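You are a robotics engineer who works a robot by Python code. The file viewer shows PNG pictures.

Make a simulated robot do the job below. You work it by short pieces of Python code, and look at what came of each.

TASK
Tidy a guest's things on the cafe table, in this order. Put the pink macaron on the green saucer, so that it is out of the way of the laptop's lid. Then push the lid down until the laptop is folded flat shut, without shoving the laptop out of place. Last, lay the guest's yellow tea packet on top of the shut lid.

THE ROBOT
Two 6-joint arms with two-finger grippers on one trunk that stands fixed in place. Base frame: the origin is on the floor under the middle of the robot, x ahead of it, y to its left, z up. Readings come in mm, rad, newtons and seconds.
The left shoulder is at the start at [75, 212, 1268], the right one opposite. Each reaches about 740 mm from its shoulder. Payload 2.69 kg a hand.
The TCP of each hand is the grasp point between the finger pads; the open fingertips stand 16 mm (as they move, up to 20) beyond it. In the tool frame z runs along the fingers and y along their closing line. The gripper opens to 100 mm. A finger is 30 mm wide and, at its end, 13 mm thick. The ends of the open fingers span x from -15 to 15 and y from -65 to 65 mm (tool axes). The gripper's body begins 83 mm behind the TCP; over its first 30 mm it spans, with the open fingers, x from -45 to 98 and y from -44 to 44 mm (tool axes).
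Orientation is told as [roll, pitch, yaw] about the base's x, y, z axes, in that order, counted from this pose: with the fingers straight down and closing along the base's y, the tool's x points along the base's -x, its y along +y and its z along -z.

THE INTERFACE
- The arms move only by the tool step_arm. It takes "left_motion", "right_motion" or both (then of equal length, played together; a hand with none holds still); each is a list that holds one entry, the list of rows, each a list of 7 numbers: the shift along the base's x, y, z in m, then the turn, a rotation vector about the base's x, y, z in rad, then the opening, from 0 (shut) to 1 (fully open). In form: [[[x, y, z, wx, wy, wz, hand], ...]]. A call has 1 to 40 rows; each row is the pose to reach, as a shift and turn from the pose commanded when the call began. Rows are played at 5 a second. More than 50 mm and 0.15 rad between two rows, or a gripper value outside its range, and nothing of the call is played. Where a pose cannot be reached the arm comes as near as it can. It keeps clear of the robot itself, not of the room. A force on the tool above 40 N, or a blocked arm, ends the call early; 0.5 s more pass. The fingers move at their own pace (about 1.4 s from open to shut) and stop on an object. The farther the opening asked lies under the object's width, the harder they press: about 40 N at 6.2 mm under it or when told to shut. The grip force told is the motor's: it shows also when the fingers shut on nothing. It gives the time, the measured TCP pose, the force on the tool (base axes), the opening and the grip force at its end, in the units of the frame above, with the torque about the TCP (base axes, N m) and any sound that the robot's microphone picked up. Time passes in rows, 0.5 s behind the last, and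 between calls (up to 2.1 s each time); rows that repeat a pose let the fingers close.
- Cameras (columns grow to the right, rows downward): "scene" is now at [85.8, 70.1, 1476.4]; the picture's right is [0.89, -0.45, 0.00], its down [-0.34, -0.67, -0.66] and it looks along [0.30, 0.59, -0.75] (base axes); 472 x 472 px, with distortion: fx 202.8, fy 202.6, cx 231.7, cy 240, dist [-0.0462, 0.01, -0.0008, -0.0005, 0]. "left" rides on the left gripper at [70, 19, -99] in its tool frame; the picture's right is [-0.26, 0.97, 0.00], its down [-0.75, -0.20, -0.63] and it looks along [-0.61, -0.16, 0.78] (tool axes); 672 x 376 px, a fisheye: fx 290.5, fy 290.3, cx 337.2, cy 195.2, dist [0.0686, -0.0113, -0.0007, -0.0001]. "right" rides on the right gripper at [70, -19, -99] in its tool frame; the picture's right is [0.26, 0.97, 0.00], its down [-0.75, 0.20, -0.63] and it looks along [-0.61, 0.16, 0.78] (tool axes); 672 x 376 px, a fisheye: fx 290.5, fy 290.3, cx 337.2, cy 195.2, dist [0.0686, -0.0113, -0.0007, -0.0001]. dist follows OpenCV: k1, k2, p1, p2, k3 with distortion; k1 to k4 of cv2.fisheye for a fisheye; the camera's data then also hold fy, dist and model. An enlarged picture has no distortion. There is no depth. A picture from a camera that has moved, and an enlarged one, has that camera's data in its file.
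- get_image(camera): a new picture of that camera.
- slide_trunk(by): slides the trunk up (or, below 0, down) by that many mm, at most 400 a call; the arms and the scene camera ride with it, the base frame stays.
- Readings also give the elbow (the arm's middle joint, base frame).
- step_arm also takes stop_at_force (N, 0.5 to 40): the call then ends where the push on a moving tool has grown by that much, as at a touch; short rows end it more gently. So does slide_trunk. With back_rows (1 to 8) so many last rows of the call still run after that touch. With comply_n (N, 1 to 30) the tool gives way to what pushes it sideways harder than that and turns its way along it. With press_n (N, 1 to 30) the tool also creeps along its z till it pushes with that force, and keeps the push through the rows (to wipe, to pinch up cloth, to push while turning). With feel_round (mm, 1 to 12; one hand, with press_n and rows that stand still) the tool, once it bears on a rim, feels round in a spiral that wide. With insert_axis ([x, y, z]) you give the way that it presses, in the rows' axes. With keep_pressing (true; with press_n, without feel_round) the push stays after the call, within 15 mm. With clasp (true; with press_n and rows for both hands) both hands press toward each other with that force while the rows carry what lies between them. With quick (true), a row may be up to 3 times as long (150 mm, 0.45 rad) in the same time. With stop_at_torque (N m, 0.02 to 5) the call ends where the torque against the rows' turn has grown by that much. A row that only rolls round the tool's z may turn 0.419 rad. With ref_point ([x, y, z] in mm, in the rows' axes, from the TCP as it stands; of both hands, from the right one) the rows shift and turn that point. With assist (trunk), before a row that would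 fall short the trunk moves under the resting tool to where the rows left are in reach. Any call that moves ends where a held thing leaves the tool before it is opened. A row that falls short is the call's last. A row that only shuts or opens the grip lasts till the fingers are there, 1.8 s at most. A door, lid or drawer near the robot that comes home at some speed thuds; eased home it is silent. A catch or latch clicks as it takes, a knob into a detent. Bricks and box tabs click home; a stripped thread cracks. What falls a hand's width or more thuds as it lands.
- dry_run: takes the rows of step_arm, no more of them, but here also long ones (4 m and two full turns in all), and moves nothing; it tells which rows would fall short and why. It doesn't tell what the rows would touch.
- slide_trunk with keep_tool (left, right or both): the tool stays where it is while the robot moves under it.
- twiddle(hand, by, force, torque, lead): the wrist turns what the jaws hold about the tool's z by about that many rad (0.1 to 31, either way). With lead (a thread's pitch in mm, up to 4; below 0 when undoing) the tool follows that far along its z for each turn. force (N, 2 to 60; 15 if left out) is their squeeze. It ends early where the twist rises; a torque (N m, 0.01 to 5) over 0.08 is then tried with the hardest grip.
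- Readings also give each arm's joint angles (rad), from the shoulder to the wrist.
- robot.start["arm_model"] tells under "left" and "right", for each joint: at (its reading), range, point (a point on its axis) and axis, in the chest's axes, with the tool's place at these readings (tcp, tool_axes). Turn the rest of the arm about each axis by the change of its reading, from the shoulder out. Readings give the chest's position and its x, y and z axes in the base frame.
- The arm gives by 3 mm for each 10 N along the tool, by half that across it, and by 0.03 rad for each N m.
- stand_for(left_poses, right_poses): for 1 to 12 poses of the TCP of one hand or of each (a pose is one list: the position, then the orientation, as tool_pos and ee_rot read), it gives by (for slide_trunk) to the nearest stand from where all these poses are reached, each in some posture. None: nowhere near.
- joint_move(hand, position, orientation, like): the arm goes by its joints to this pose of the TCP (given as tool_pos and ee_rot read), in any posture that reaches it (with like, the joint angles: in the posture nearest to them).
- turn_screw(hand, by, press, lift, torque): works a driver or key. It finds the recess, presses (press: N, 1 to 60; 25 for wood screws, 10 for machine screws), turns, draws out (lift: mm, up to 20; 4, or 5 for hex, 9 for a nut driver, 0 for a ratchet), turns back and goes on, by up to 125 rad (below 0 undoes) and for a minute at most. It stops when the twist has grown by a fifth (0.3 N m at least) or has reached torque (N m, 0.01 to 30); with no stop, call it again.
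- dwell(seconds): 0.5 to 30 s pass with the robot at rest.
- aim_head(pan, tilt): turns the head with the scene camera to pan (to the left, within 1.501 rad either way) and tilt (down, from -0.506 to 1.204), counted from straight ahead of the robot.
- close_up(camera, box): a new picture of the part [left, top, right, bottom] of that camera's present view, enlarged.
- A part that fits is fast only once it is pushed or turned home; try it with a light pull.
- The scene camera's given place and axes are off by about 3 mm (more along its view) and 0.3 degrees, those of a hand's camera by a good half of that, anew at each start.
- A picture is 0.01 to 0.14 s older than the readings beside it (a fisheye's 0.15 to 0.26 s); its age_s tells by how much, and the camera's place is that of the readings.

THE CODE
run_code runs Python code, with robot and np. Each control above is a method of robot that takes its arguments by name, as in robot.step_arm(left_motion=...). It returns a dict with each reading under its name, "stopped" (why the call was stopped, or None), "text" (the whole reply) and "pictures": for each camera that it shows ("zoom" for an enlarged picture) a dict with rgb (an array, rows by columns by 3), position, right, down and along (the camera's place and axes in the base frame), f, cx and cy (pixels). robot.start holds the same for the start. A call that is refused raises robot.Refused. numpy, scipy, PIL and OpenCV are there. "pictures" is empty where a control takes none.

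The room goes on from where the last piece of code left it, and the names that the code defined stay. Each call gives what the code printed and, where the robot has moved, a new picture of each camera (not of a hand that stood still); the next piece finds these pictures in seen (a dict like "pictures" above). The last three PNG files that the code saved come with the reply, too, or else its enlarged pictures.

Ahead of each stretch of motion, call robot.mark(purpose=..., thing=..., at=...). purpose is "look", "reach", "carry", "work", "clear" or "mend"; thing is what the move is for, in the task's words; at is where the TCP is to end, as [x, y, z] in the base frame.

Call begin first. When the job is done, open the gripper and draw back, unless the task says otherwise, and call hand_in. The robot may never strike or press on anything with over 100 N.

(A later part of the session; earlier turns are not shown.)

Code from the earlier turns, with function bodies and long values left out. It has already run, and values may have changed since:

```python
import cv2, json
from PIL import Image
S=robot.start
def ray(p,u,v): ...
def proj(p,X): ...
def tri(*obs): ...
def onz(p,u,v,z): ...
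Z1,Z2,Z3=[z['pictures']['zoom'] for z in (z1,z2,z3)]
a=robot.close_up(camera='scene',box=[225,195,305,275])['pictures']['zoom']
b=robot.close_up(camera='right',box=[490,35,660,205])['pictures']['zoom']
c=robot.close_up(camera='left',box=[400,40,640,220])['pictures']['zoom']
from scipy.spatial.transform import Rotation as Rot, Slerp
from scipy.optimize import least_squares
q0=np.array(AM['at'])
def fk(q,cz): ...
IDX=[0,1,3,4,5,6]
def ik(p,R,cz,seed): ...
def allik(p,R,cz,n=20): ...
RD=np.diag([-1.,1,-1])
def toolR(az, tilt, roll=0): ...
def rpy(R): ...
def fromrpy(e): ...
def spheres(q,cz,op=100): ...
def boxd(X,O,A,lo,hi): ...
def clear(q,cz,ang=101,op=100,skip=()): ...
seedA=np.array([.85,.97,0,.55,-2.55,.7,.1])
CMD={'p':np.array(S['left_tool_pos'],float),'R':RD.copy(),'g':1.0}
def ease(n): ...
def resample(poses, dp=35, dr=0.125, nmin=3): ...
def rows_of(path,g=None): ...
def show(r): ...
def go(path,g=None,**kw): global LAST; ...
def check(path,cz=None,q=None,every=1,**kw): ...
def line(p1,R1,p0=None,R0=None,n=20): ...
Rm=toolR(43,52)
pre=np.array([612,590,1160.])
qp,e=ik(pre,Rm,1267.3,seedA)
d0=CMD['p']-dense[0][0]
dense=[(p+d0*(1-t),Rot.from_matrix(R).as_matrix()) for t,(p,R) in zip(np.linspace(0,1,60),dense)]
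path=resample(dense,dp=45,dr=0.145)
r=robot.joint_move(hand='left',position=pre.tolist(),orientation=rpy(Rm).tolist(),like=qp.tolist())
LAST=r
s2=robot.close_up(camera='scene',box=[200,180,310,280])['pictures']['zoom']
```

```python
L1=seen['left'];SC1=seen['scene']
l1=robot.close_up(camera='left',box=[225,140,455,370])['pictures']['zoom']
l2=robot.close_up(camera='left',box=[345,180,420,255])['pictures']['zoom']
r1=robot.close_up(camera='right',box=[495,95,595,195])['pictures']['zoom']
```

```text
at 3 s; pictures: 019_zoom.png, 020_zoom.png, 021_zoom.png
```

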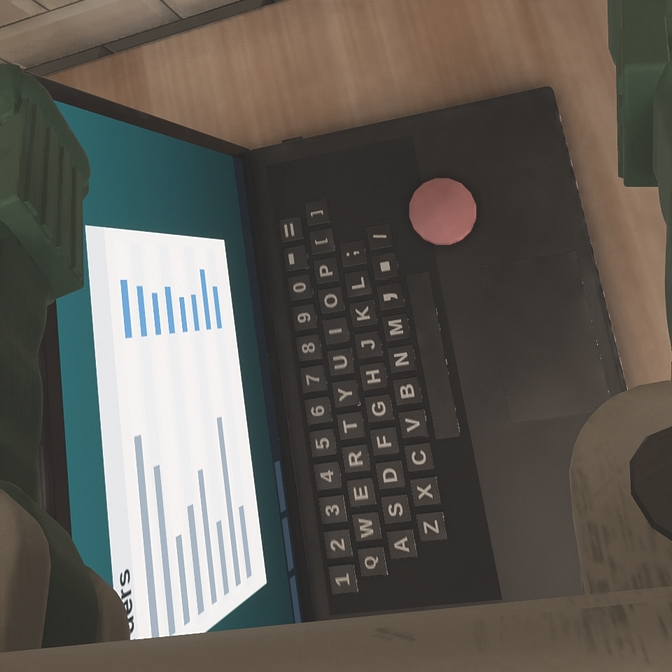

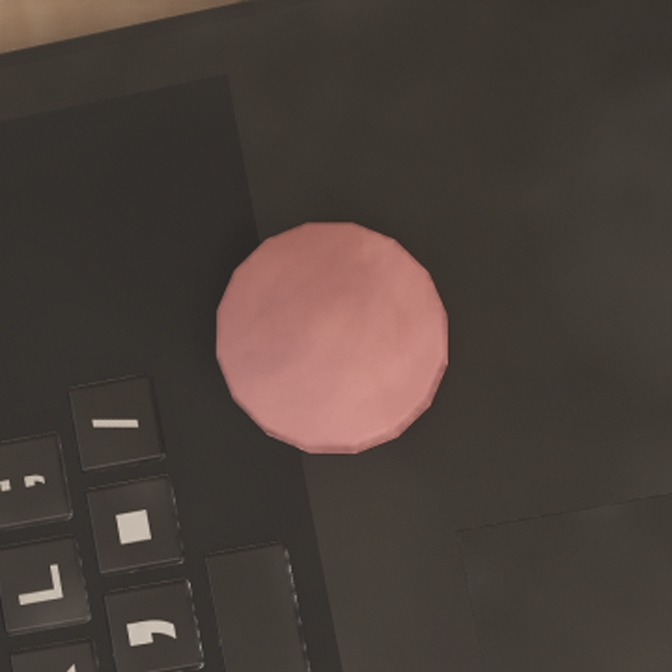

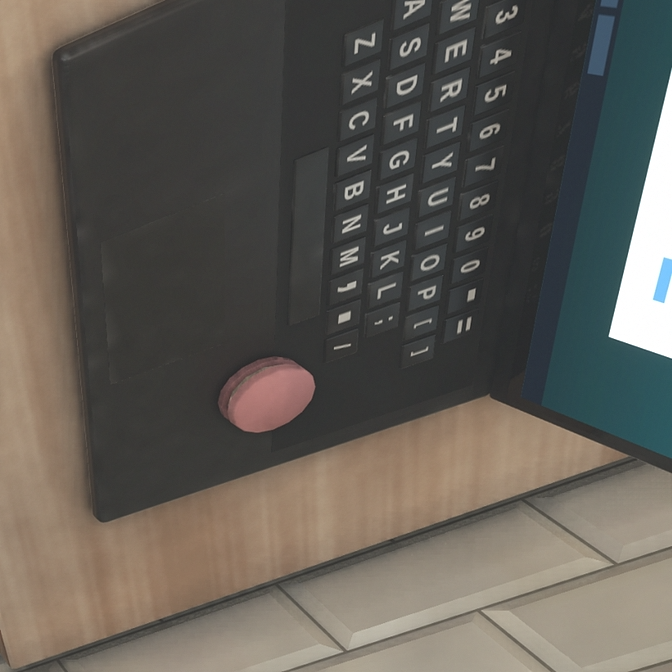

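```python
print('mac top',tri((l2,331,335),(r1,271,398),(a,328,148),(c,196,486)),tri((l2,331,335),(c,196,486)),tri((l2,331,335),(r1,271,398)))
print('key .',tri((l2,133,526),(r1,343,317),(s2,300,209),(c,208,447)),tri((l2,133,526),(c,208,447)),tri((l2,133,526),(r1,343,317)))
print('key Z',tri((l1,431,527),(r1,363,44),(s2,259,311)))
print('key 1',tri((l1,343,580),(c,158,326)),tri((l1,343,580),(b,339,474),(c,158,326),(a,121,313)))
print('far front',tri((l1,552,87),(r1,102,522),(s2,428,185)))
print('far hinge',tri((l1,248,151),(r1,491,395),(c,312,437)))
print('diam',onz(l2,217,335,793),onz(l2,448,335,793),np.linalg.norm(onz(l2,217,335,793)-onz(l2,448,335,793)))
print('table far corner',tri((L1,433,102),(Z2,218,648),(Z1,424,111)))
print('white corners',tri((l1,86,226),(c,455,477),(b,447,615)),tri((l1,224,240),(c,316,423),(b,362,590)),tri((l1,266,583),(c,222,328),(b,388,481)),tri((c,344,348),(b,506,490)))
```

```text
mac top (array([634.3, 609.4, 793.4]), [5.8, 2.0, 4.8, 3.7]) (array([637.8, 609.4, 785.8]), [3.3, 3.3]) (array([635.2, 606.2, 795.6]), [3.6, 3.6])
key . (array([583.1, 623.8, 778.7]), [5.8, 2.0, 4.3, 4.3]) (array([585.5, 624.2, 770.8]), [3.6, 3.6]) (array([584.1, 620.5, 781.4]), [3.6, 3.6])
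key Z (array([461.6, 513.2, 781.9]), [8.3, 3.7, 5.8])
key 1 (array([401.7, 541.4, 770.4]), [6.6, 6.6]) (array([400.2, 543.3, 779. ]), [10.8, 3.5, 4.8, 4.8])
far front (array([747.9, 591.8, 776.5]), [4.3, 3.4, 3.4])
far hinge (array([600.2, 752.5, 777.2]), [3.5, 2.0, 2.4])
diam [627.3 624.1 793. ] [650.6 587.3 793. ] 43.55605583612925
table far corner (array([893.3, 642.2, 751.6]), [2.8, 6.9, 6.8])
white corners (array([528. , 729.4, 958.5]), [3.4, 3.1, 2.2]) (array([545.4, 712.6, 829.9]), [3.6, 8.7, 10.4]) (array([393.8, 577.7, 832.4]), [7.9, 4.4, 4.1]) (array([374.3, 601.9, 954. ]), [3.3, 3.3])
at 3 s; pictures: none, as the robot has not moved
```

```python
r=robot.slide_trunk(by=-300);LAST=r;print(r['text']);CMD['p']=pre+[0,0,-300]
l3=robot.close_up(camera='left',box=[240,100,440,300])['pictures']['zoom']
```

```text
clock: 7.0
left_tool_pos: [611.8, 589.9, 861.7]
left_ee_rot: [-0.005, 0.911, -2.396]
left_ft_force: [-0.2, -0.2, -0.4]
left_moment: [0.0, 0.01, -0.02]
left_opening: 99.7
left_grasp_force: 0.1
left_joint angles: [0.888, 1.044, 0.0, 0.876, -2.717, 1.145, 0.382]
left_elbow: [267.0, 431.5, 921.3]
right_tool_pos: [527.5, 3.4, 991.5]
right_ee_rot: [0.0, 0.0, -0.001]
right_ft_force: [0.0, 0.8, 0.6]
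right_moment: [0.03, -0.02, -0.01]
right_opening: 99.9
right_grasp_force: 0.1
right_joint angles: [2.014, 0.134, 0.0, 0.084, -2.733, 2.011, -2.8]
right_elbow: [333.9, -113.7, 1120.6]
trunk travel left (down, up): [-525.0, 415.0]
chest position: [-0.1, 0.9, 966.8]
chest axes: [[1.0, 0.0, 0.0], [0.0, 1.0, -0.0003], [0.0, 0.0003, 1.0]]
head pan, tilt: [1.1, 0.846]
at 7 s; pictures: scene, right, left, 023_zoom.png
```

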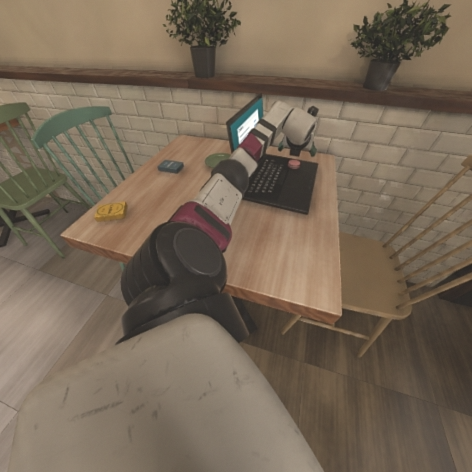

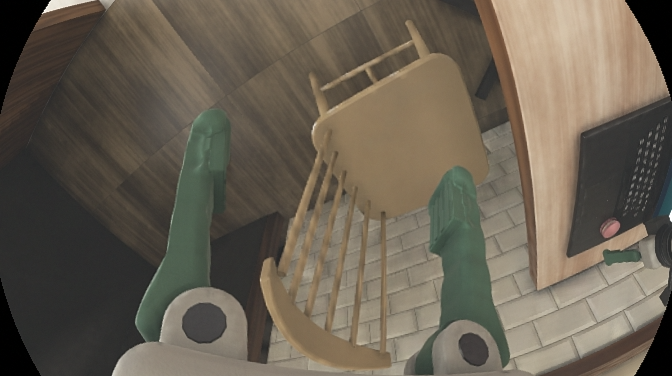

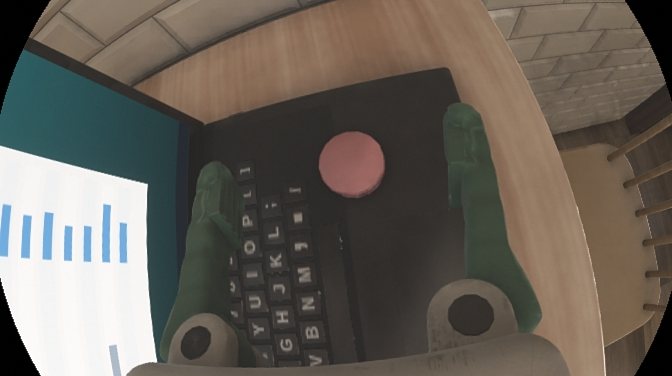

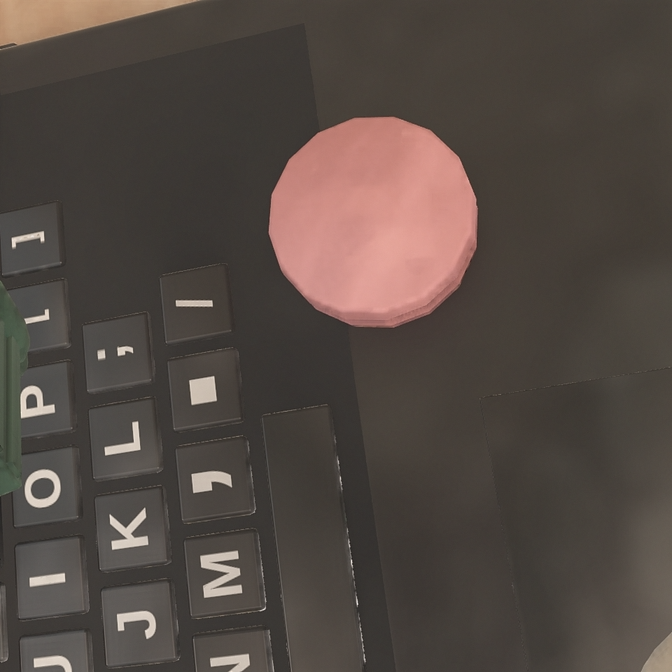

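```python
L2=seen['left'];SC2=seen['scene'];R2=seen['right']
print(l3['position'])
for z in (785,790,795):
    print(z,onz(l3,373,216,z),np.linalg.norm(onz(l3,269,218,z)-onz(l3,477,218,z)),np.linalg.norm(onz(l2,217,335,z)-onz(l2,448,335,z)))
for z in (768,772,776,780):
    print(z,np.linalg.norm(onz(l3,28,238,z)-onz(l3,234,666,z)),np.linalg.norm(onz(l1,317,213,z)-onz(l1,402,359,z)),np.linalg.norm(onz(L2,449,68,z)-onz(L2,259,329,z)),np.linalg.norm(onz(l1,552,87,z)-onz(l1,346,395,z)))
s3=robot.close_up(camera='scene',box=[255,125,335,205])['pictures']['zoom']
s4=robot.close_up(camera='scene',box=[72,172,152,252])['pictures']['zoom']
r2=robot.close_up(camera='right',box=[560,180,660,280])['pictures']['zoom']
```

```text
[599.3 551.6 975.9]
785 [636.8 612.4 785. ] 46.89754791031197 44.30812566561579
790 [635.8 610.8 790. ] 45.50835088200847 43.86308242702513
795 [634.8 609.2 795. ] 44.39211641721986 43.41808379005218
768 119.72071667009021 116.1060291285513 260.8549788675693 254.28055371970547
772 117.43951634777788 115.16813795490482 255.8459888292173 252.17870647618125
776 115.02504075200324 114.22731722315818 250.83111848413066 250.1768374570276
780 112.78900655649026 113.28940815451371 245.8221308181995 248.2774254740048
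at 7 s; pictures: 025_zoom.png, 026_zoom.png, 027_zoom.png
```

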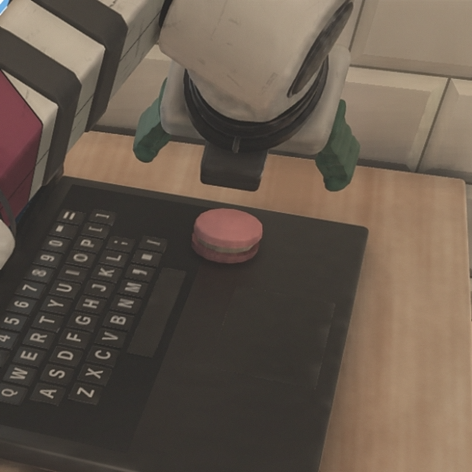

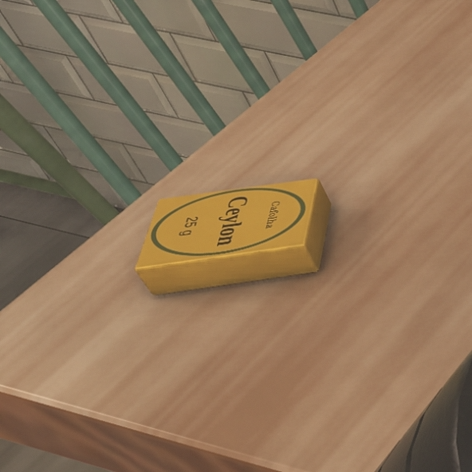

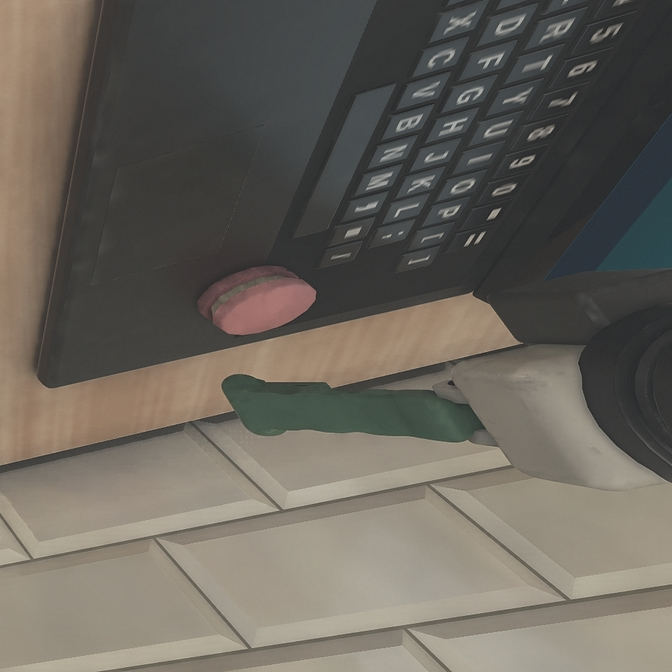

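```python
print('mac top',tri((l3,373,216),(s3,227,224),(r2,267,308)),tri((l3,373,216),(s3,227,224)),tri((l3,373,216),(r2,267,308)))
print('key .',tri((l3,202,389),(s3,146,258),(r2,349,231)),tri((l3,202,389),(s3,146,258)),tri((l3,202,389),(r2,349,231)))
print('far front',tri((L2,449,68),(s3,368,228),(r2,49,388)))
print('pad corner',tri((l3,481,398),(r2,221,259)))
M=np.array([634.5,609,0]);hd=np.array([.713,.70,0])
for z in (772,775,778,795,798): print(z,proj(s3,M-hd*21+[0,0,z]))
P=np.array(LAST['left_tool_pos']);Rc=fromrpy(LAST['left_ee_rot'])
im=r2['rgb'].copy()
for x,z in ((-15,16),(15,16),(0,0),(-15,-20),(15,-20),(-45,-83),(-45,-113)):
    uv=proj(r2,P+Rc@[x,-57,z])[0];cv2.circle(im,(int(uv[0]),int(uv[1])),3,(255,255,0),-1)
Image.fromarray(im).save('o.png')
for z in (775,780,785): print('yellow',z,[onz(s4,u,v,z) for u,v in ((135,268),(306,246),(318,179),(159,199))])
print('yel bottom',tri((s4,318,271),(e,258,17)),onz(s4,318,271,758),onz(e,258,17,758),onz(s4,331,206,758),onz(e,345,16,758))
print('table corner',tri((SC2,341,309),(SC1,304,347),(Z2,131,341)),tri((SC2,61,235),(SC1,108,286)))
s5=robot.close_up(camera='scene',box=[150,120,240,210])['pictures']['zoom']
Image.fromarray(s5['rgb']).save('s5.png')
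r3=robot.close_up(camera='right',box=[590,170,672,300])['pictures']['zoom'];Image.fromarray(r3['rgb']).save('r3.png')
```

```text
mac top (array([632.8, 611. , 796.2]), [2.8, 3.6, 1.9]) (array([632.2, 610.3, 798.8]), [2.9, 2.9]) (array([633.5, 609.5, 794.9]), [1.4, 1.4])
key . (array([582.4, 628.2, 776.8]), [1.5, 2.3, 1.2]) (array([582.3, 627.9, 778.3]), [1.8, 1.8]) (array([582.7, 627.5, 775.7]), [0.5, 0.5])
far front (array([745.4, 591.7, 776.5]), [1.4, 2.5, 2.0])
pad corner (array([615.5, 571.5, 780.1]), [0.3, 0.3])
772 [[222.08 278.11]]
775 [[223.12 273.98]]
778 [[224.16 269.83]]
795 [[230.18 245.81]]
798 [[231.26 241.49]]
yellow 775 [array([-78.9, 654.2, 775. ]), array([  3.2, 631.9, 775. ]), array([ 17. , 689.4, 775. ]), array([-64.4, 710.8, 775. ])]
yellow 780 [array([-76.9, 646.9, 780. ]), array([  4.2, 624.9, 780. ]), array([ 17.8, 681.6, 780. ]), array([-62.5, 702.8, 780. ])]
yellow 785 [array([-74.8, 639.6, 785. ]), array([  5.2, 617.9, 785. ]), array([ 18.7, 673.9, 785. ]), array([-60.6, 694.8, 785. ])]
Traceback (most recent call last):
  File "code13", line 14, in <module>
    print('yel bottom',tri((s4,318,271),(e,258,17)),onz(s4,318,271,758),onz(e,258,17,758),onz(s4,331,206,758),onz(e,345,16,758))
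                       ~~~^^^^^^^^^^^^^^^^^^^^^^^^^
  File "code2", line 26, in tri
    o,d=ray(p,u,v);M=np.eye(3)-np.outer(d,d);A+=M;b+=M@o;R.append((o,M))
        ~~~^^^^^^^
  File "code2", line 5, in ray
    fx=p['f'];fy=p.get('fy',fx)
       ~^^^^^
IndexError: invalid index to scalar variable.
at 7 s; pictures: o.png
```

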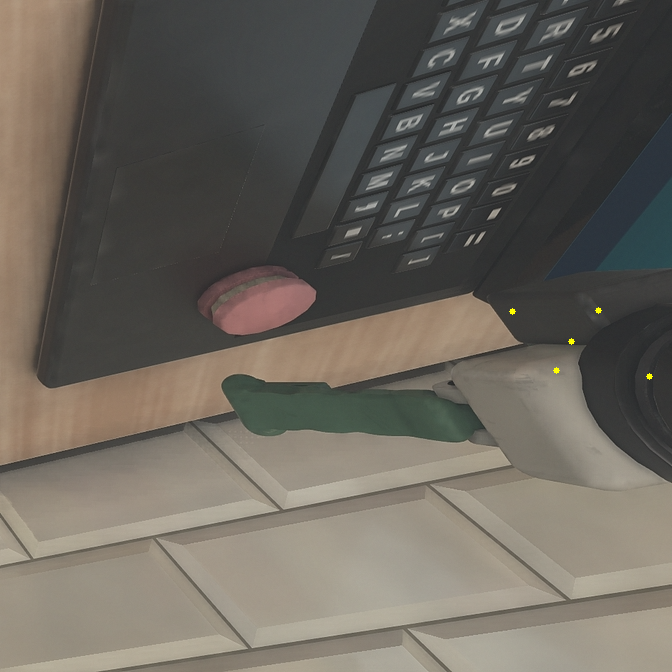

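```python
r3=robot.close_up(camera='right',box=[590,170,672,300])['pictures']['zoom']
im=r3['rgb'].copy()
for x,y,z in ((-15,60,16),(15,60,16),(0,60,0),(-15,60,-20),(15,60,-20),(-45,0,-83),(-45,0,-113),(-45,0,-143)):
    uv=proj(r3,P+Rc@[x,y,z])[0];cv2.circle(im,(int(uv[0]),int(uv[1])),3,(255,255,0),-1)
Image.fromarray(im).save('o.png')
im=s3['rgb'].copy()
for x,y,z in ((-15,57,16),(15,57,16),(-15,-57,16),(15,-57,16),(-45,0,-83),(-45,0,-113),(-45,0,-143)):
    uv=proj(s3,P+Rc@[x,y,z])[0];cv2.circle(im,(int(uv[0]),int(uv[1])),2,(255,255,0),-1)
Image.fromarray(im).save('o2.png')
print('table corner',tri((SC2,341,309),(SC1,304,347),(Z2,131,341)),tri((SC2,61,235),(SC1,108,286)))
print('yel bottom',tri((s4,318,271),(Z3,358,13)),onz(s4,318,271,758),onz(Z3,358,13,758))
s5=robot.close_up(camera='scene',box=[150,120,240,210])['pictures']['zoom']
Image.fromarray(s5['rgb']).save('s5.png')
```

```text
table corner (array([365.8, 109.2, 768.9]), [6.1, 3.7, 9.1]) (array([-177.7,  641.6,  757.9]), [0.3, 0.3])
yel bottom (array([  3.1, 623.6, 763.9]), [0.7, 0.7]) [  2.7 631.  758. ] [  0.4 627.5 758. ]
at 7 s; pictures: o.png, o2.png, s5.png
```

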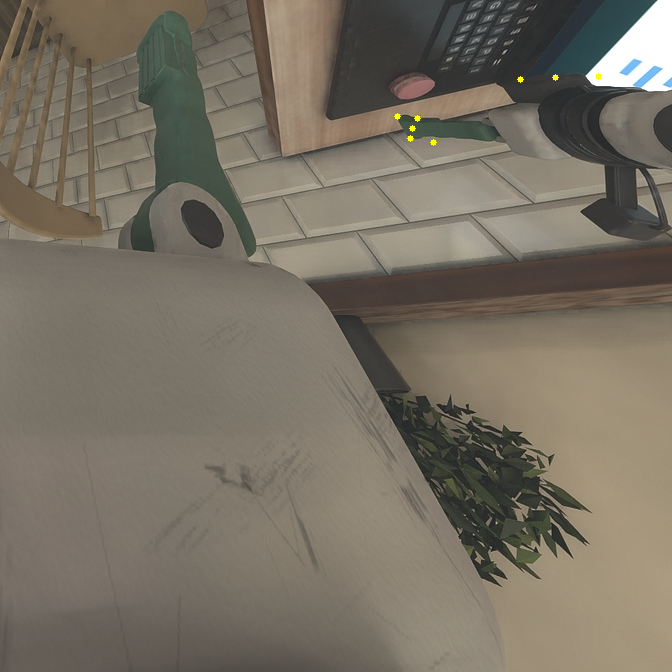

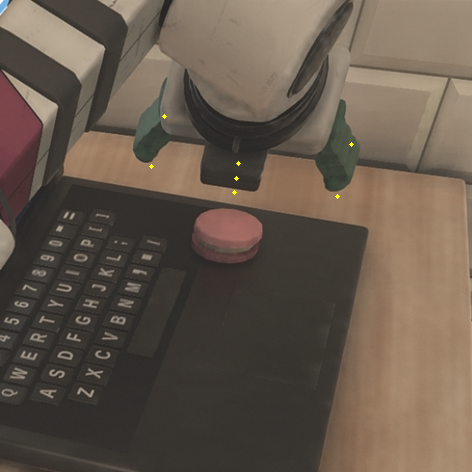

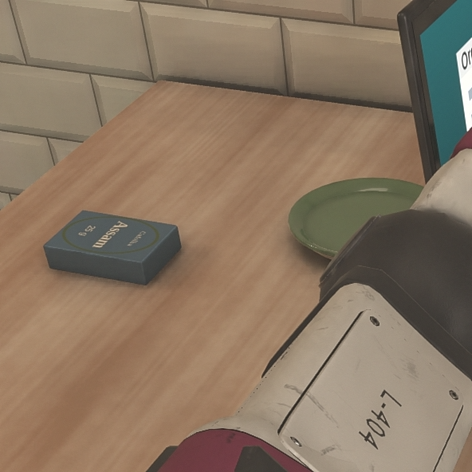

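```python
gp=np.array([631,607.3,802.])
robot.mark(purpose='reach',thing='pink macaron',at=gp.tolist())
def bez(ps,R0,R1,n=40):
    ps=np.array(ps,float);sl=Slerp([0,1],Rot.from_matrix([R0,R1]));out=[]
    for t in np.linspace(0,1,n):
        w=ps.copy()
        while len(w)>1: w=w[:-1]*(1-t)+w[1:]*t
        out.append((w[0],sl(t).as_matrix()))
    return out
path=resample(bez([CMD['p'],gp+[-3,-3,30],gp],Rm,Rm),dp=11);check(path,every=3,op=65)
n=len(path)
g=np.r_[np.maximum(0.62,1-np.arange(1,n+1)*0.08)]
r=go(path,g)
r4=robot.close_up(camera='right',box=[570,185,650,265])['pictures']['zoom']
```

```text
0 [613. 591. 858.] [ 0.89  1.04  0.85 -2.72  1.13  0.38] 0.0 [(37, 'el'), (66, 'fing'), (83, 'fing')]
3 [624. 601. 833.] [ 0.93  1.    0.68 -2.74  1.    0.32] 0.0 [(40, 'el'), (41, 'fing'), (58, 'fing')]
6 [631. 607. 805.] [ 0.96  0.96  0.52 -2.75  0.86  0.28] 0.0 [(44, 'el'), (13, 'fing'), (30, 'fing')]
7 [631. 607. 802.] [ 0.96  0.96  0.51 -2.75  0.85  0.28] 0.0 [(44, 'el'), (10, 'fing'), (27, 'fing')]
{'stopped': None, 'clock': 8.9, 'left_tool_pos': [632.2, 608.0, 801.9], 'left_ee_rot': [-0.008, 0.907, -2.398], 'left_ft_force': [-0.4, 0.5, 0.7], 'left_moment': [0.05, -0.01, 0.0], 'left_opening': 61.4, 'left_grasp_force': 0.0, 'left_joint angles': [0.963, 0.955, 0.0, 0.511, -2.756, 0.852, 0.279], 'chest position': [0.0, 0.8, 966.8]}
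at 9 s; pictures: scene, left, 031_zoom.png
```

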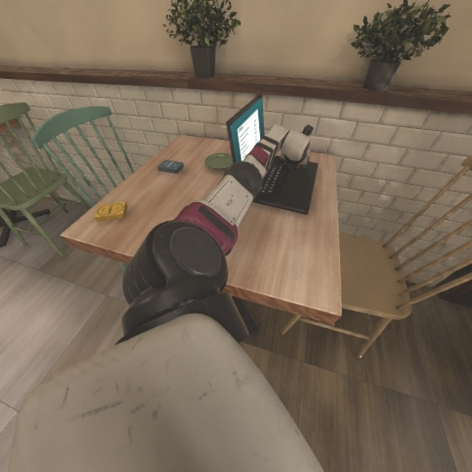

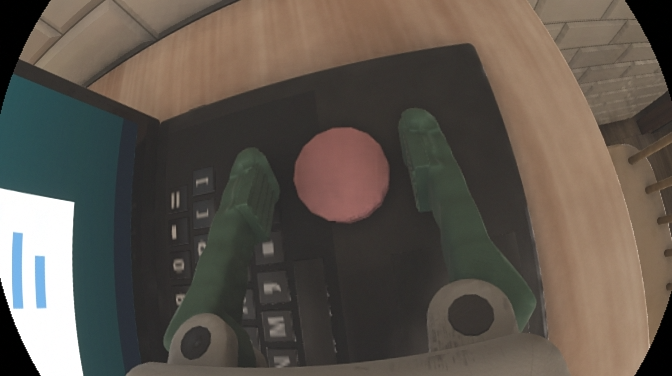

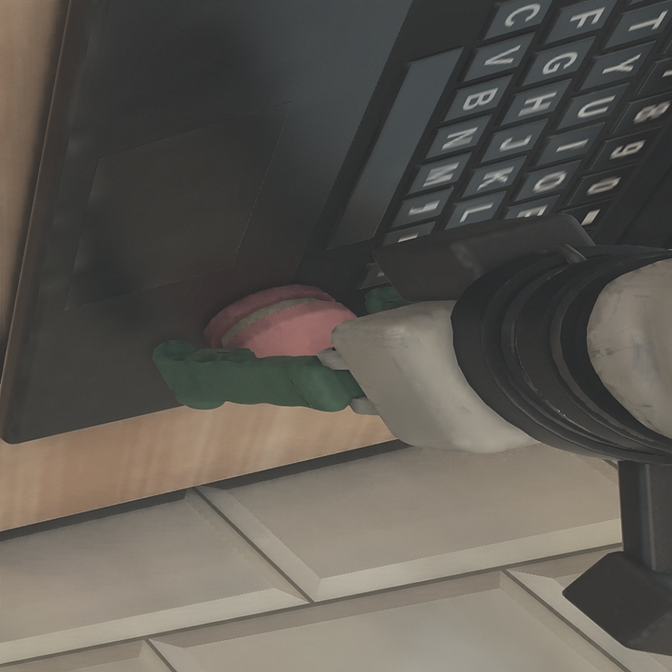

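```python
L3=seen['left']
print(onz(L3,341.5,174,797),np.linalg.norm(onz(L3,294,174,796)-onz(L3,389,174,796)))
r=go([(CMD['p'],CMD['R'])],0.395)
s6=robot.close_up(camera='scene',box=[185,110,265,190])['pictures']['zoom']
```

```text
[633.8 610.1 797. ] 43.2033563510984
{'stopped': None, 'clock': 9.9, 'left_tool_pos': [631.2, 606.0, 802.7], 'left_ee_rot': [-0.008, 0.907, -2.398], 'left_ft_force': [0.5, -0.1, 1.1], 'left_moment': [-0.01, 0.02, 0.01], 'left_opening': 39.8, 'left_grasp_force': 1.5, 'left_joint angles': [0.962, 0.955, 0.0, 0.518, -2.756, 0.857, 0.281], 'chest position': [0.0, 0.7, 966.8]}
at 10 s; pictures: scene, left, 034_zoom.png
```

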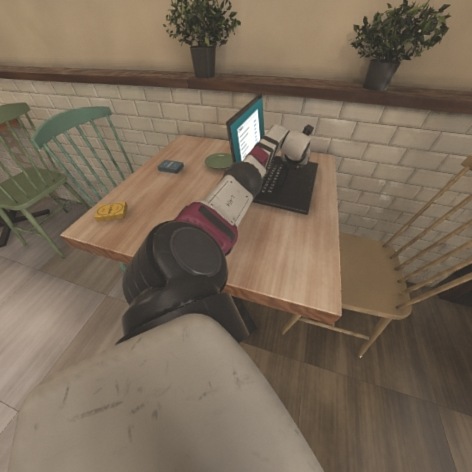

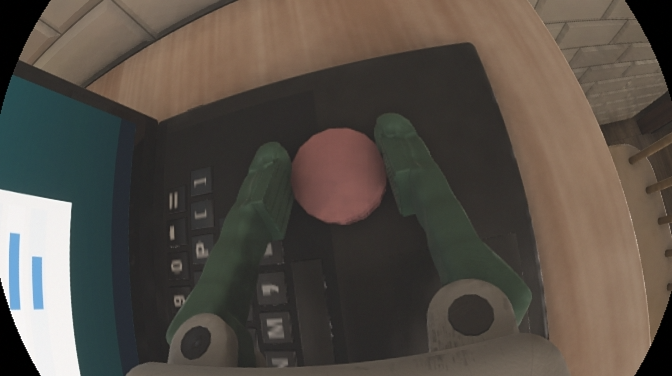

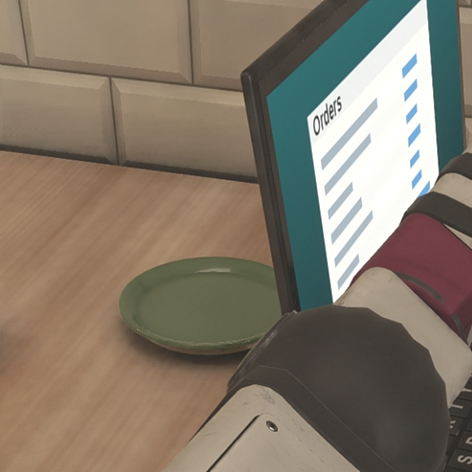

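```python
r=go([(CMD['p'],CMD['R'])],0.364)
rim=[(s6,u,v) for u,v in ((119,305),(125,287),(145,271),(180,260),(215,256),(250,260),(130,326),(160,340),(200,347),(240,343))]+[(c,u,v) for u,v in ((487,220),(475,198),(448,192),(400,209),(360,245),(338,280),(480,252),(450,290),(410,318))]+[(Z1,u,v) for u,v in ((121,137),(130,119),(155,111),(135,154),(160,159))]
def rr(x): return [np.linalg.norm((lambda o,d:(o+d*(x[2]-o[2])/d[2]))(*ray(p,u,v))[:2]-x[:2])-x[3] for p,u,v in rim]
fit=least_squares(rr,[400,800,770,60]);print(fit.x,fit.fun)
print('lid top near',tri((s6,245,73),(b,584,442),(c,368,313),(a,22,99)))
```

```text
{'stopped': None, 'clock': 10.7, 'left_tool_pos': [631.1, 606.4, 802.6], 'left_ee_rot': [-0.008, 0.907, -2.398], 'left_ft_force': [-0.3, 0.7, 0.0], 'left_moment': [0.04, 0.0, -0.01], 'left_opening': 39.8, 'left_grasp_force': 15.7, 'left_joint angles': [0.963, 0.955, 0.0, 0.513, -2.756, 0.853, 0.279], 'chest position': [-0.1, 0.7, 966.8]}
[400.04 784.51 781.38  63.89] [ 0.02 -0.11  0.28 -0.35  1.02  0.43  1.4   0.77  1.69  0.13 -1.96 -1.31  0.76  3.73  2.74  2.38 -0.99 -2.09 -3.23 -2.24  3.04  4.96 -6.23 -4.86]
lid top near (array([328.9, 572.7, 995.2]), [1.2, 0.8, 3.4, 3.3])
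at 11 s; pictures: scene
```

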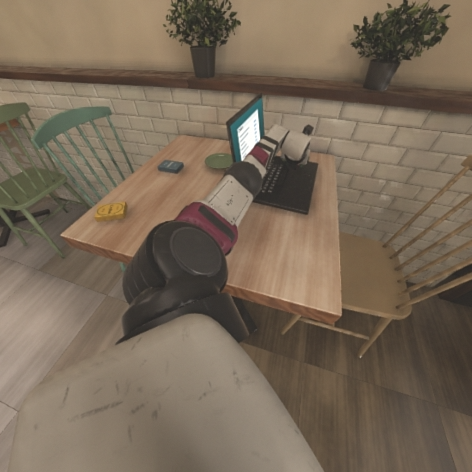

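```python
from scipy.interpolate import PchipInterpolator, CubicSpline
H0=np.array([357,541,777.]);H1=np.array([601,755,777.]);U=(H1-H0)/np.linalg.norm(H1-H0);N=np.array([U[1],-U[0],0]);ZT=761
def via(W,n=120):
    # W rows: x,y,z,az,tilt,roll
    W=np.array(W,float);d=np.r_[0,np.cumsum(np.linalg.norm(np.diff(W,axis=0)*[1,1,1,2,2,2],axis=1))]
    sp=PchipInterpolator(d,W);return [(w[:3],toolR(*w[3:])) for w in sp(np.linspace(0,d[-1],n))]
W=[[*CMD['p'],43,52,0],[622,598,860,43,52,0],[585,580,1000,43,52,0],[530,615,1065,45,52,0],[460,672,1080,49,52,0],[400,725,1060,52,52,0],[375,755,980,53,52,0],[386,772,850,53,52,0]]
path=resample(via(W),dp=32);print(len(path));check(path,op=40)
print(robot.dry_run(left_motion=[rows_of(path)])['text'])
```

```text
30
0 [631. 607. 804.] [ 0.96  0.96  0.52 -2.75  0.86  0.28] 0.0 [(44, 'el'), (10, 'fing'), (26, 'fing')]
1 [630. 606. 810.] [ 0.96  0.96  0.56 -2.75  0.89  0.29] 0.0 [(43, 'el'), (16, 'fing'), (32, 'fing')]
2 [629. 604. 820.] [ 0.95  0.98  0.6  -2.75  0.93  0.3 ] 0.0 [(42, 'el'), (26, 'fing'), (42, 'fing')]
3 [626. 602. 834.] [ 0.95  0.99  0.66 -2.75  0.99  0.31] 0.0 [(41, 'el'), (41, 'fing'), (57, 'fing')]
4 [623. 599. 853.] [ 0.96  1.01  0.71 -2.74  1.05  0.32] 0.0 [(40, 'el'), (59, 'fing'), (75, 'fing')]
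5 [619. 596. 875.] [ 0.97  1.04  0.77 -2.73  1.12  0.33] 0.0 [(40, 'el'), (81, 'fing'), (97, 'fing')]
6 [614. 592. 901.] [ 1.    1.06  0.82 -2.73  1.2   0.33] 0.0 [(41, 'el'), (107, 'fing'), (123, 'fing')]
7 [608. 587. 930.] [ 1.03  1.09  0.87 -2.72  1.28  0.32] 0.0 [(43, 'el'), (136, 'fing'), (141, 'sh')]
8 [600. 583. 960.] [ 1.08  1.12  0.9  -2.72  1.36  0.31] 0.0 [(46, 'el'), (166, 'fing'), (146, 'sh')]
9 [590. 580. 989.] [ 1.13  1.15  0.93 -2.71  1.43  0.29] 0.0 [(49, 'el'), (195, 'fing'), (150, 'sh')]
10 [ 576.  583. 1017.] [ 1.18  1.18  0.93 -2.71  1.49  0.26] 0.0 [(54, 'el'), (212, 'up'), (155, 'sh')]
11 [ 559.  593. 1041.] [ 1.23  1.23  0.91 -2.7   1.53  0.22] 0.0 [(59, 'el'), (226, 'up'), (156, 'sh')]
12 [ 540.  608. 1060.] [ 1.26  1.28  0.89 -2.69  1.55  0.18] 0.0 [(65, 'el'), (239, 'up'), (157, 'sh')]
13 [ 516.  625. 1070.] [ 1.26  1.34  0.89 -2.65  1.56  0.16] 0.0 [(70, 'el'), (247, 'up'), (156, 'sh')]
14 [ 493.  644. 1076.] [ 1.24  1.41  0.87 -2.61  1.56  0.14] 0.0 [(66, 'fing'), (256, 'up'), (156, 'sh')]
15 [ 469.  664. 1080.] [ 1.21  1.47  0.85 -2.56  1.54  0.11] 0.0 [(65, 'fing'), (266, 'up'), (156, 'sh')]
16 [ 445.  684. 1079.] [ 1.16  1.54  0.82 -2.5   1.51  0.1 ] 0.0 [(65, 'fing'), (275, 'up'), (155, 'sh')]
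17 [ 422.  704. 1072.] [ 1.07  1.61  0.8  -2.4   1.46  0.09] 0.0 [(60, 'fing'), (284, 'fing'), (153, 'sh')]
18 [ 401.  724. 1061.] [ 0.93  1.68  0.76 -2.26  1.39  0.08] 0.0 [(58, 'fing'), (280, 'fing'), (151, 'sh')]
19 [ 387.  738. 1038.] [ 0.66  1.76  0.75 -2.03  1.25  0.12] 0.0 [(55, 'fing'), (265, 'fing'), (148, 'sh')]
20 [ 379.  748. 1010.] [ 0.24  1.86  0.76 -1.68  1.05  0.17] 0.0 [(50, 'fing'), (244, 'fing'), (144, 'sh')]
21 [375. 755. 980.] [-0.1   1.92  0.76 -1.39  0.86  0.17] 2.2 [(39, 'fing'), (222, 'fing'), (144, 'sh')]
22 [375. 761. 950.] [-0.24  1.91  0.78 -1.3   0.75  0.18] 1.6 [(34, 'body'), (200, 'fing'), (144, 'sh')]
23 [376. 766. 923.] [-0.18  1.83  0.81 -1.42  0.73  0.21] 0.0 [(35, 'body'), (182, 'fing'), (144, 'sh')]
24 [378. 769. 901.] [-0.1   1.76  0.81 -1.55  0.74  0.23] 0.0 [(35, 'hand'), (167, 'fing'), (123, 'fing')]
25 [380. 771. 882.] [-0.05  1.7   0.81 -1.63  0.73  0.23] 0.0 [(30, 'hand'), (155, 'fing'), (105, 'fing')]
26 [382. 771. 868.] [-0.02  1.66  0.81 -1.68  0.73  0.24] 0.0 [(28, 'hand'), (146, 'fing'), (90, 'fing')]
27 [384. 772. 858.] [ 0.01  1.63  0.8  -1.72  0.72  0.24] 0.0 [(28, 'hand'), (139, 'fing'), (80, 'fing')]
28 [386. 772. 852.] [ 0.02  1.61  0.8  -1.75  0.72  0.24] 0.0 [(28, 'hand'), (135, 'fing'), (74, 'fing')]
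29 [386. 772. 850.] [ 0.03  1.6   0.8  -1.75  0.72  0.24] 0.0 [(28, 'hand'), (134, 'fing'), (72, 'fing')]
left hand would fall short: row 22, 23 (row 22: the arm can't take that pose from this posture; short by 11.0 mm and 0.0 rad; another posture of the arm reaches the last pose; with assist the robot looks for a place from which the rows are in reach)
at 11 s; pictures: scene
```

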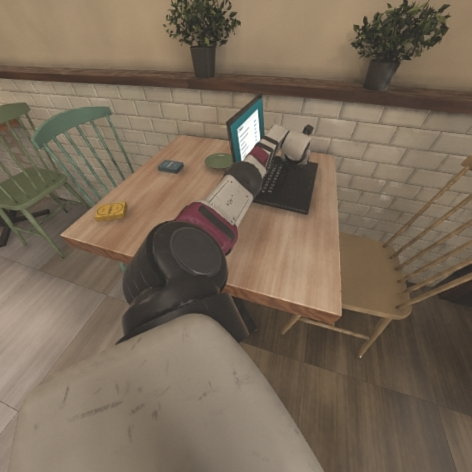

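```python
def sig(q):
    P,R,_=fk(q,0);J=[]
    for i in IDX:
        qq=q.copy();qq[i]+=1e-4;P2,R2_,_=fk(qq,0)
        J.append(np.r_[(P2-R2_[:,2]*205)-(P-R[:,2]*205),200*Rot.from_matrix(R2_@np.linalg.inv(R)).as_rotvec()]/1e-4)
    return np.linalg.svd(np.array(J))[1][-1]
cz=966.8
sA=np.array([.3,1.4,0,.5,-1.8,.65,0])
for z,xy in ((794,(396,785)),(850,(396,785)),(900,(396,785)),(950,(398,780)),(990,(402,772)),(1030,(410,755))):
    for az in (42,46,50,54):
        q,e=ik(np.array([*xy,z],float),toolR(az,52),cz,sA)
        print(z,az,q[IDX],round(e,1),clear(q,cz,op=40)[0],round(sig(q),1))
print(sig(np.array(LAST['left_joint angles'])))
```

```text
794 42 [ 0.19  1.39  0.49 -1.47  0.65 -0.45] 0.0 (72, 'hand') 42.1
794 46 [ 0.18  1.4   0.55 -1.61  0.63 -0.25] 0.0 (61, 'hand') 44.9
794 50 [ 0.19  1.42  0.59 -1.76  0.64 -0.06] 0.0 (50, 'hand') 46.8
794 54 [ 0.2   1.42  0.63 -1.91  0.67  0.12] 0.0 (40, 'hand') 48.8
850 42 [ 0.22  1.5   0.52 -1.49  0.75 -0.37] 0.0 (62, 'hand') 41.3
850 46 [ 0.2   1.51  0.58 -1.61  0.74 -0.2 ] 0.0 (51, 'hand') 44.9
850 50 [ 0.21  1.52  0.62 -1.74  0.75 -0.03] 0.0 (40, 'hand') 47.7
850 54 [ 0.23  1.52  0.66 -1.88  0.77  0.13] 0.0 (29, 'hand') 50.3
900 42 [ 0.33  1.57  0.48 -1.56  0.86 -0.37] 0.0 (55, 'body') 35.0
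900 46 [ 0.31  1.58  0.54 -1.65  0.85 -0.21] 0.0 (50, 'body') 38.5
900 50 [ 0.32  1.59  0.59 -1.77  0.86 -0.05] 0.0 (42, 'hand') 41.6
900 54 [ 0.34  1.59  0.63 -1.89  0.88  0.09] 0.0 (32, 'hand') 44.5
950 42 [ 0.54  1.62  0.43 -1.72  0.99 -0.36] 0.0 (43, 'fing') 30.1
950 46 [ 0.51  1.63  0.5  -1.79  0.98 -0.22] 0.0 (39, 'fing') 33.6
950 50 [ 0.51  1.63  0.55 -1.89  0.99 -0.08] 0.0 (36, 'fing') 36.8
950 54 [ 0.53  1.62  0.59 -2.    1.01  0.05] 0.0 (32, 'body') 39.9
990 42 [ 0.79  1.63  0.4  -1.93  1.1  -0.37] 0.0 (47, 'fing') 27.8
990 46 [ 0.75  1.63  0.47 -1.99  1.1  -0.23] 0.0 (44, 'fing') 31.8
990 50 [ 0.74  1.63  0.52 -2.07  1.11 -0.1 ] 0.0 (42, 'fing') 35.3
990 54 [ 0.76  1.63  0.57 -2.16  1.13  0.01] 0.0 (40, 'fing') 38.6
1030 42 [ 1.03  1.62  0.43 -2.16  1.22 -0.33] 0.0 (47, 'fing') 29.7
1030 46 [ 0.99  1.62  0.49 -2.21  1.23 -0.21] 0.0 (48, 'fing') 33.9
1030 50 [ 0.98  1.62  0.55 -2.28  1.24 -0.1 ] 0.0 (48, 'fing') 37.5
1030 54 [ 0.99  1.61  0.59 -2.36  1.26  0.  ] 0.0 (48, 'fing') 40.7
40.443569887001445
at 11 s; pictures: none, as the robot has not moved
```

```python
W=[[*CMD['p'],43,52,0],[622,598,860,43,52,0],[585,580,1000,43,52,0],[530,620,1065,44,52,0],[465,688,1080,46,52,0],[415,750,1050,46,52,0],[398,776,990,46,52,0],[394,785,920,46,52,0],[394,785,850,46,52,0]]
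path=resample(via(W),dp=30);print(len(path));check(path,op=40)
print(robot.dry_run(left_motion=[rows_of(path)])['text'])
```

```text
31
0 [631. 607. 804.] [ 0.96  0.96  0.52 -2.75  0.86  0.28] 0.0 [(44, 'el'), (10, 'fing'), (26, 'fing')]
1 [630. 606. 810.] [ 0.96  0.96  0.55 -2.75  0.89  0.29] 0.0 [(43, 'el'), (16, 'fing'), (32, 'fing')]
2 [629. 604. 819.] [ 0.95  0.98  0.6  -2.75  0.93  0.3 ] 0.0 [(42, 'el'), (25, 'fing'), (41, 'fing')]
3 [627. 602. 832.] [ 0.95  0.99  0.65 -2.75  0.98  0.31] 0.0 [(41, 'el'), (38, 'fing'), (54, 'fing')]
4 [624. 600. 849.] [ 0.96  1.01  0.7  -2.74  1.04  0.32] 0.0 [(40, 'el'), (55, 'fing'), (71, 'fing')]
5 [620. 597. 870.] [ 0.97  1.03  0.76 -2.73  1.11  0.33] 0.0 [(40, 'el'), (76, 'fing'), (92, 'fing')]
6 [615. 593. 894.] [ 0.99  1.06  0.81 -2.73  1.18  0.33] 0.0 [(41, 'el'), (100, 'fing'), (116, 'fing')]
7 [610. 588. 922.] [ 1.02  1.08  0.86 -2.72  1.26  0.32] 0.0 [(43, 'el'), (128, 'fing'), (140, 'sh')]
8 [602. 584. 950.] [ 1.06  1.11  0.89 -2.72  1.34  0.31] 0.0 [(45, 'el'), (157, 'fing'), (144, 'sh')]
9 [594. 581. 979.] [ 1.11  1.14  0.92 -2.72  1.41  0.3 ] 0.0 [(48, 'el'), (185, 'fing'), (149, 'sh')]
10 [ 582.  580. 1006.] [ 1.16  1.17  0.93 -2.71  1.47  0.27] 0.0 [(52, 'el'), (207, 'up'), (153, 'sh')]
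11 [ 567.  589. 1030.] [ 1.21  1.21  0.92 -2.7   1.51  0.23] 0.0 [(56, 'el'), (220, 'up'), (156, 'sh')]
12 [ 550.  603. 1051.] [ 1.25  1.26  0.89 -2.69  1.52  0.18] 0.0 [(61, 'el'), (234, 'up'), (156, 'sh')]
13 [ 530.  620. 1065.] [ 1.27  1.31  0.85 -2.66  1.53  0.14] 0.0 [(66, 'el'), (245, 'up'), (157, 'sh')]
14 [ 509.  640. 1072.] [ 1.27  1.37  0.82 -2.62  1.52  0.1 ] 0.0 [(69, 'fing'), (254, 'up'), (157, 'sh')]
15 [ 489.  661. 1077.] [ 1.28  1.42  0.77 -2.6   1.5   0.05] 0.0 [(64, 'fing'), (263, 'up'), (157, 'sh')]
16 [ 469.  683. 1080.] [ 1.28  1.47  0.7  -2.57  1.46 -0.02] 0.0 [(67, 'fing'), (273, 'up'), (157, 'sh')]
17 [ 450.  706. 1077.] [ 1.28  1.51  0.62 -2.53  1.41 -0.09] 0.0 [(62, 'fing'), (281, 'up'), (157, 'sh')]
18 [ 432.  727. 1067.] [ 1.25  1.56  0.54 -2.47  1.35 -0.16] 0.0 [(57, 'fing'), (281, 'fing'), (156, 'sh')]
19 [ 417.  748. 1052.] [ 1.19  1.59  0.46 -2.39  1.28 -0.23] 0.0 [(55, 'fing'), (274, 'fing'), (155, 'sh')]
20 [ 406.  763. 1029.] [ 1.06  1.61  0.42 -2.25  1.21 -0.27] 0.0 [(55, 'fing'), (259, 'fing'), (153, 'sh')]
21 [ 400.  773. 1002.] [ 0.85  1.63  0.43 -2.06  1.13 -0.27] 0.0 [(52, 'fing'), (239, 'fing'), (150, 'sh')]
22 [396. 779. 973.] [ 0.65  1.63  0.46 -1.89  1.05 -0.25] 0.0 [(45, 'fing'), (218, 'fing'), (148, 'sh')]
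23 [395. 784. 944.] [ 0.49  1.62  0.49 -1.76  0.96 -0.24] 0.0 [(44, 'fing'), (198, 'fing'), (146, 'sh')]
24 [394. 785. 919.] [ 0.36  1.61  0.52 -1.68  0.9  -0.22] 0.0 [(47, 'body'), (180, 'fing'), (141, 'fing')]
25 [394. 785. 898.] [ 0.28  1.59  0.55 -1.63  0.84 -0.2 ] 0.0 [(51, 'body'), (165, 'fing'), (120, 'fing')]
26 [394. 785. 881.] [ 0.24  1.57  0.57 -1.61  0.8  -0.19] 0.0 [(51, 'hand'), (154, 'fing'), (103, 'fing')]
27 [394. 785. 867.] [ 0.21  1.55  0.58 -1.6   0.77 -0.19] 0.0 [(50, 'hand'), (147, 'fing'), (89, 'fing')]
28 [394. 785. 858.] [ 0.19  1.53  0.58 -1.59  0.75 -0.19] 0.0 [(51, 'hand'), (142, 'fing'), (80, 'fing')]
29 [394. 785. 852.] [ 0.19  1.52  0.58 -1.59  0.73 -0.19] 0.0 [(52, 'hand'), (139, 'fing'), (74, 'fing')]
30 [394. 785. 850.] [ 0.18  1.52  0.58 -1.59  0.73 -0.19] 0.0 [(52, 'hand'), (138, 'fing'), (72, 'fing')]
every row is in reach
at 11 s; pictures: scene
```

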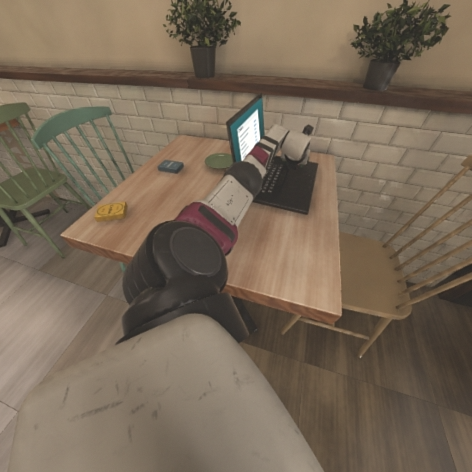

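```python
robot.mark(purpose='carry',thing='pink macaron',at=[396,785,794])
r=go(path)
l4=robot.close_up(camera='left',box=[210,40,480,310])['pictures']['zoom']
s7=robot.close_up(camera='scene',box=[170,80,330,240])['pictures']['zoom']
```

```text
{'stopped': None, 'clock': 17.2, 'left_tool_pos': [393.5, 784.8, 851.0], 'left_ee_rot': [-0.005, 0.912, -2.343], 'left_ft_force': [0.6, 0.5, -0.1], 'left_moment': [0.03, 0.01, 0.0], 'left_opening': 39.8, 'left_grasp_force': 15.3, 'left_joint angles': [0.176, 1.52, 0.0, 0.588, -1.587, 0.724, -0.195], 'chest position': [0.1, 0.9, 966.8]}
at 17 s; pictures: scene, left, 043_zoom.png, 044_zoom.png
```

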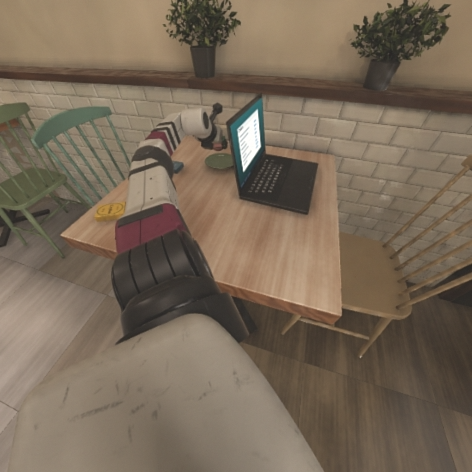

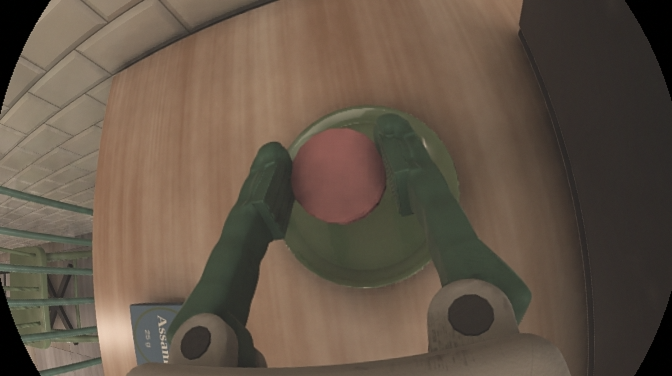

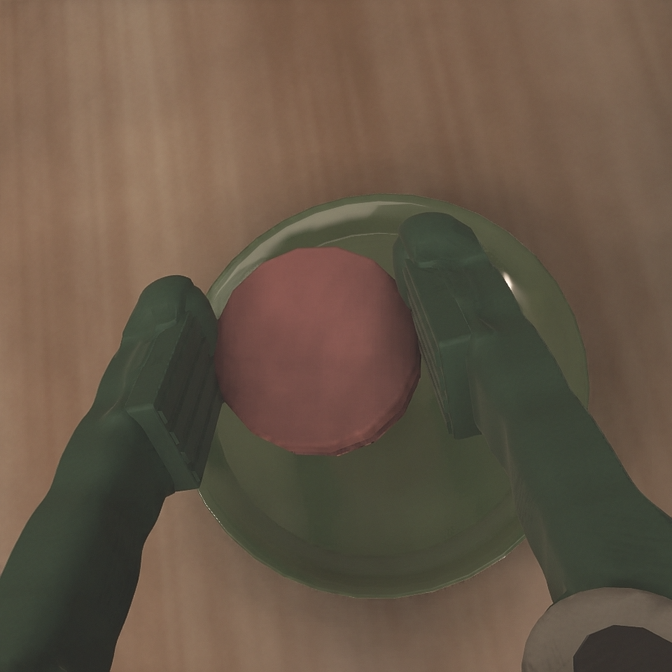

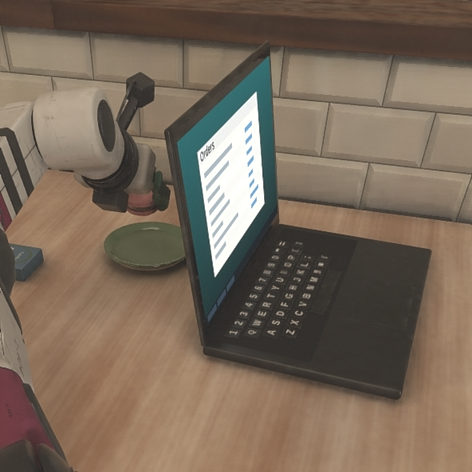

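```python
SC3=seen['scene'];L4=seen['left']
rim=[(s6,u,v) for u,v in ((119,305),(125,287),(145,271),(180,260),(215,256),(250,260),(130,326),(160,340),(200,347),(240,343))]+[(l4,u,v) for u,v in ((380,194),(300,209),(240,250),(210,288),(202,495),(250,555),(320,591),(380,599),(450,586),(510,552),(589,390),(570,305),(510,235))]
fit=least_squares(rr,[400,800,770,60]);print(fit.x,fit.fun)
print([np.linalg.norm(onz(l4,u,v,770)[:2]-fit.x[:2]) for u,v in ((370,233),(380,565),(240,485))])
s8=robot.close_up(camera='scene',box=[215,90,335,220])['pictures']['zoom']
```

```text
[404.37 792.65 776.49  64.69] [ 0.66  0.69  1.1   0.31  1.45  0.53  1.74  0.75  1.33 -0.52 -0.83  0.06 -0.66 -1.48 -2.19 -1.15 -0.74 -0.48 -0.27 -0.17  0.1   0.25 -0.48]
[np.float64(53.22539457335555), np.float64(55.16097502078284), np.float64(52.08065747097567)]
at 17 s; pictures: 046_zoom.png
```

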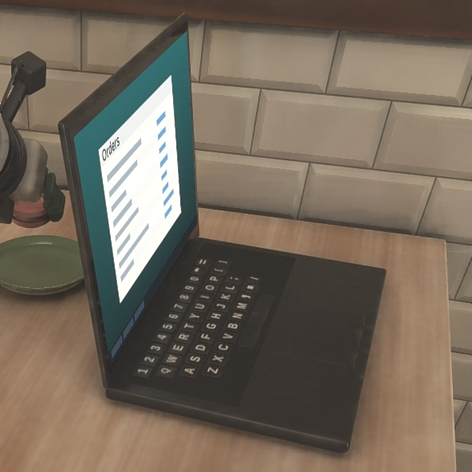

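```python
Rs=CMD['R'].copy()
robot.mark(purpose='carry',thing='pink macaron',at=[399,788,793])
path=resample(line([399,788,802],Rs),dp=12)+[(np.array([399,788,z]),Rs) for z in np.arange(800.8,786,-1.2)]
check(path,every=6,op=40)
r=go(path,stop_at_force=2.5)
s9=robot.close_up(camera='scene',box=[180,115,260,195])['pictures']['zoom']
```

```text
0 [394. 785. 846.] [ 0.19  1.51  0.58 -1.6   0.73 -0.2 ] 0.0 [(53, 'hand'), (136, 'fing'), (69, 'fing')]
6 [399. 788. 801.] [ 0.23  1.4   0.5  -1.62  0.65 -0.29] 0.0 [(60, 'hand'), (114, 'fing'), (23, 'fing')]
12 [399. 788. 794.] [ 0.23  1.39  0.49 -1.62  0.64 -0.3 ] 0.0 [(62, 'hand'), (110, 'fing'), (16, 'fing')]
18 [399. 788. 786.] [ 0.24  1.37  0.48 -1.61  0.63 -0.32] 0.0 [(63, 'hand'), (107, 'fing'), (9, 'fing')]
clock: 21.2
left_tool_pos: [399.7, 789.1, 796.3]
left_ee_rot: [-0.005, 0.909, -2.345]
left_ft_force: [-0.3, -0.1, 0.0]
left_moment: [-0.01, 0.01, 0.03]
left_opening: 39.8
left_grasp_force: 15.9
left_joint angles: [0.237, 1.391, 0.0, 0.49, -1.614, 0.642, -0.307]
left_elbow: [133.4, 493.9, 925.5]
right_tool_pos: [526.6, 2.7, 991.4]
right_ee_rot: [0.0, 0.002, -0.001]
right_ft_force: [-0.3, 1.0, -0.1]
right_moment: [-0.01, -0.04, 0.0]
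right_opening: 99.9
right_grasp_force: 0.0
right_joint angles: [2.004, 0.134, 0.0, 0.103, -2.733, 2.019, -2.794]
right_elbow: [332.5, -115.7, 1120.1]
left joints allow a turn about the tool's z of: [2.618, -3.316]
trunk travel left (down, up): [-525.0, 415.0]
chest position: [-0.1, 0.7, 966.8]
chest axes: [[1.0, 0.0, -0.0001], [0.0, 1.0, 0.0], [0.0001, 0.0, 1.0]]
head pan, tilt: [1.1, 0.846]
stopped in row 13 (left hand): the force on the tool changed by as much as was asked; the commanded pose now lies on the row's line, as far along as the tool got{'stopped': "stopped in row 13 (left hand): the force on the tool changed by as much as was asked; the commanded pose now lies on the row's line, as far along as the tool got", 'clock': 21.2, 'left_tool_pos': [399.7, 789.1, 796.3], 'left_ee_rot': [-0.005, 0.909, -2.345], 'left_ft_force': [-0.3, -0.1, 0.0], 'left_moment': [-0.01, 0.01, 0.03], 'left_opening': 39.8, 'left_grasp_force': 15.9, 'left_joint angles': [0.237, 1.391, 0.0, 0.49, -1.614, 0.642, -0.307], 'chest position': [-0.1, 0.7, 966.8]}
at 21 s; pictures: scene, left, 048_zoom.png
```

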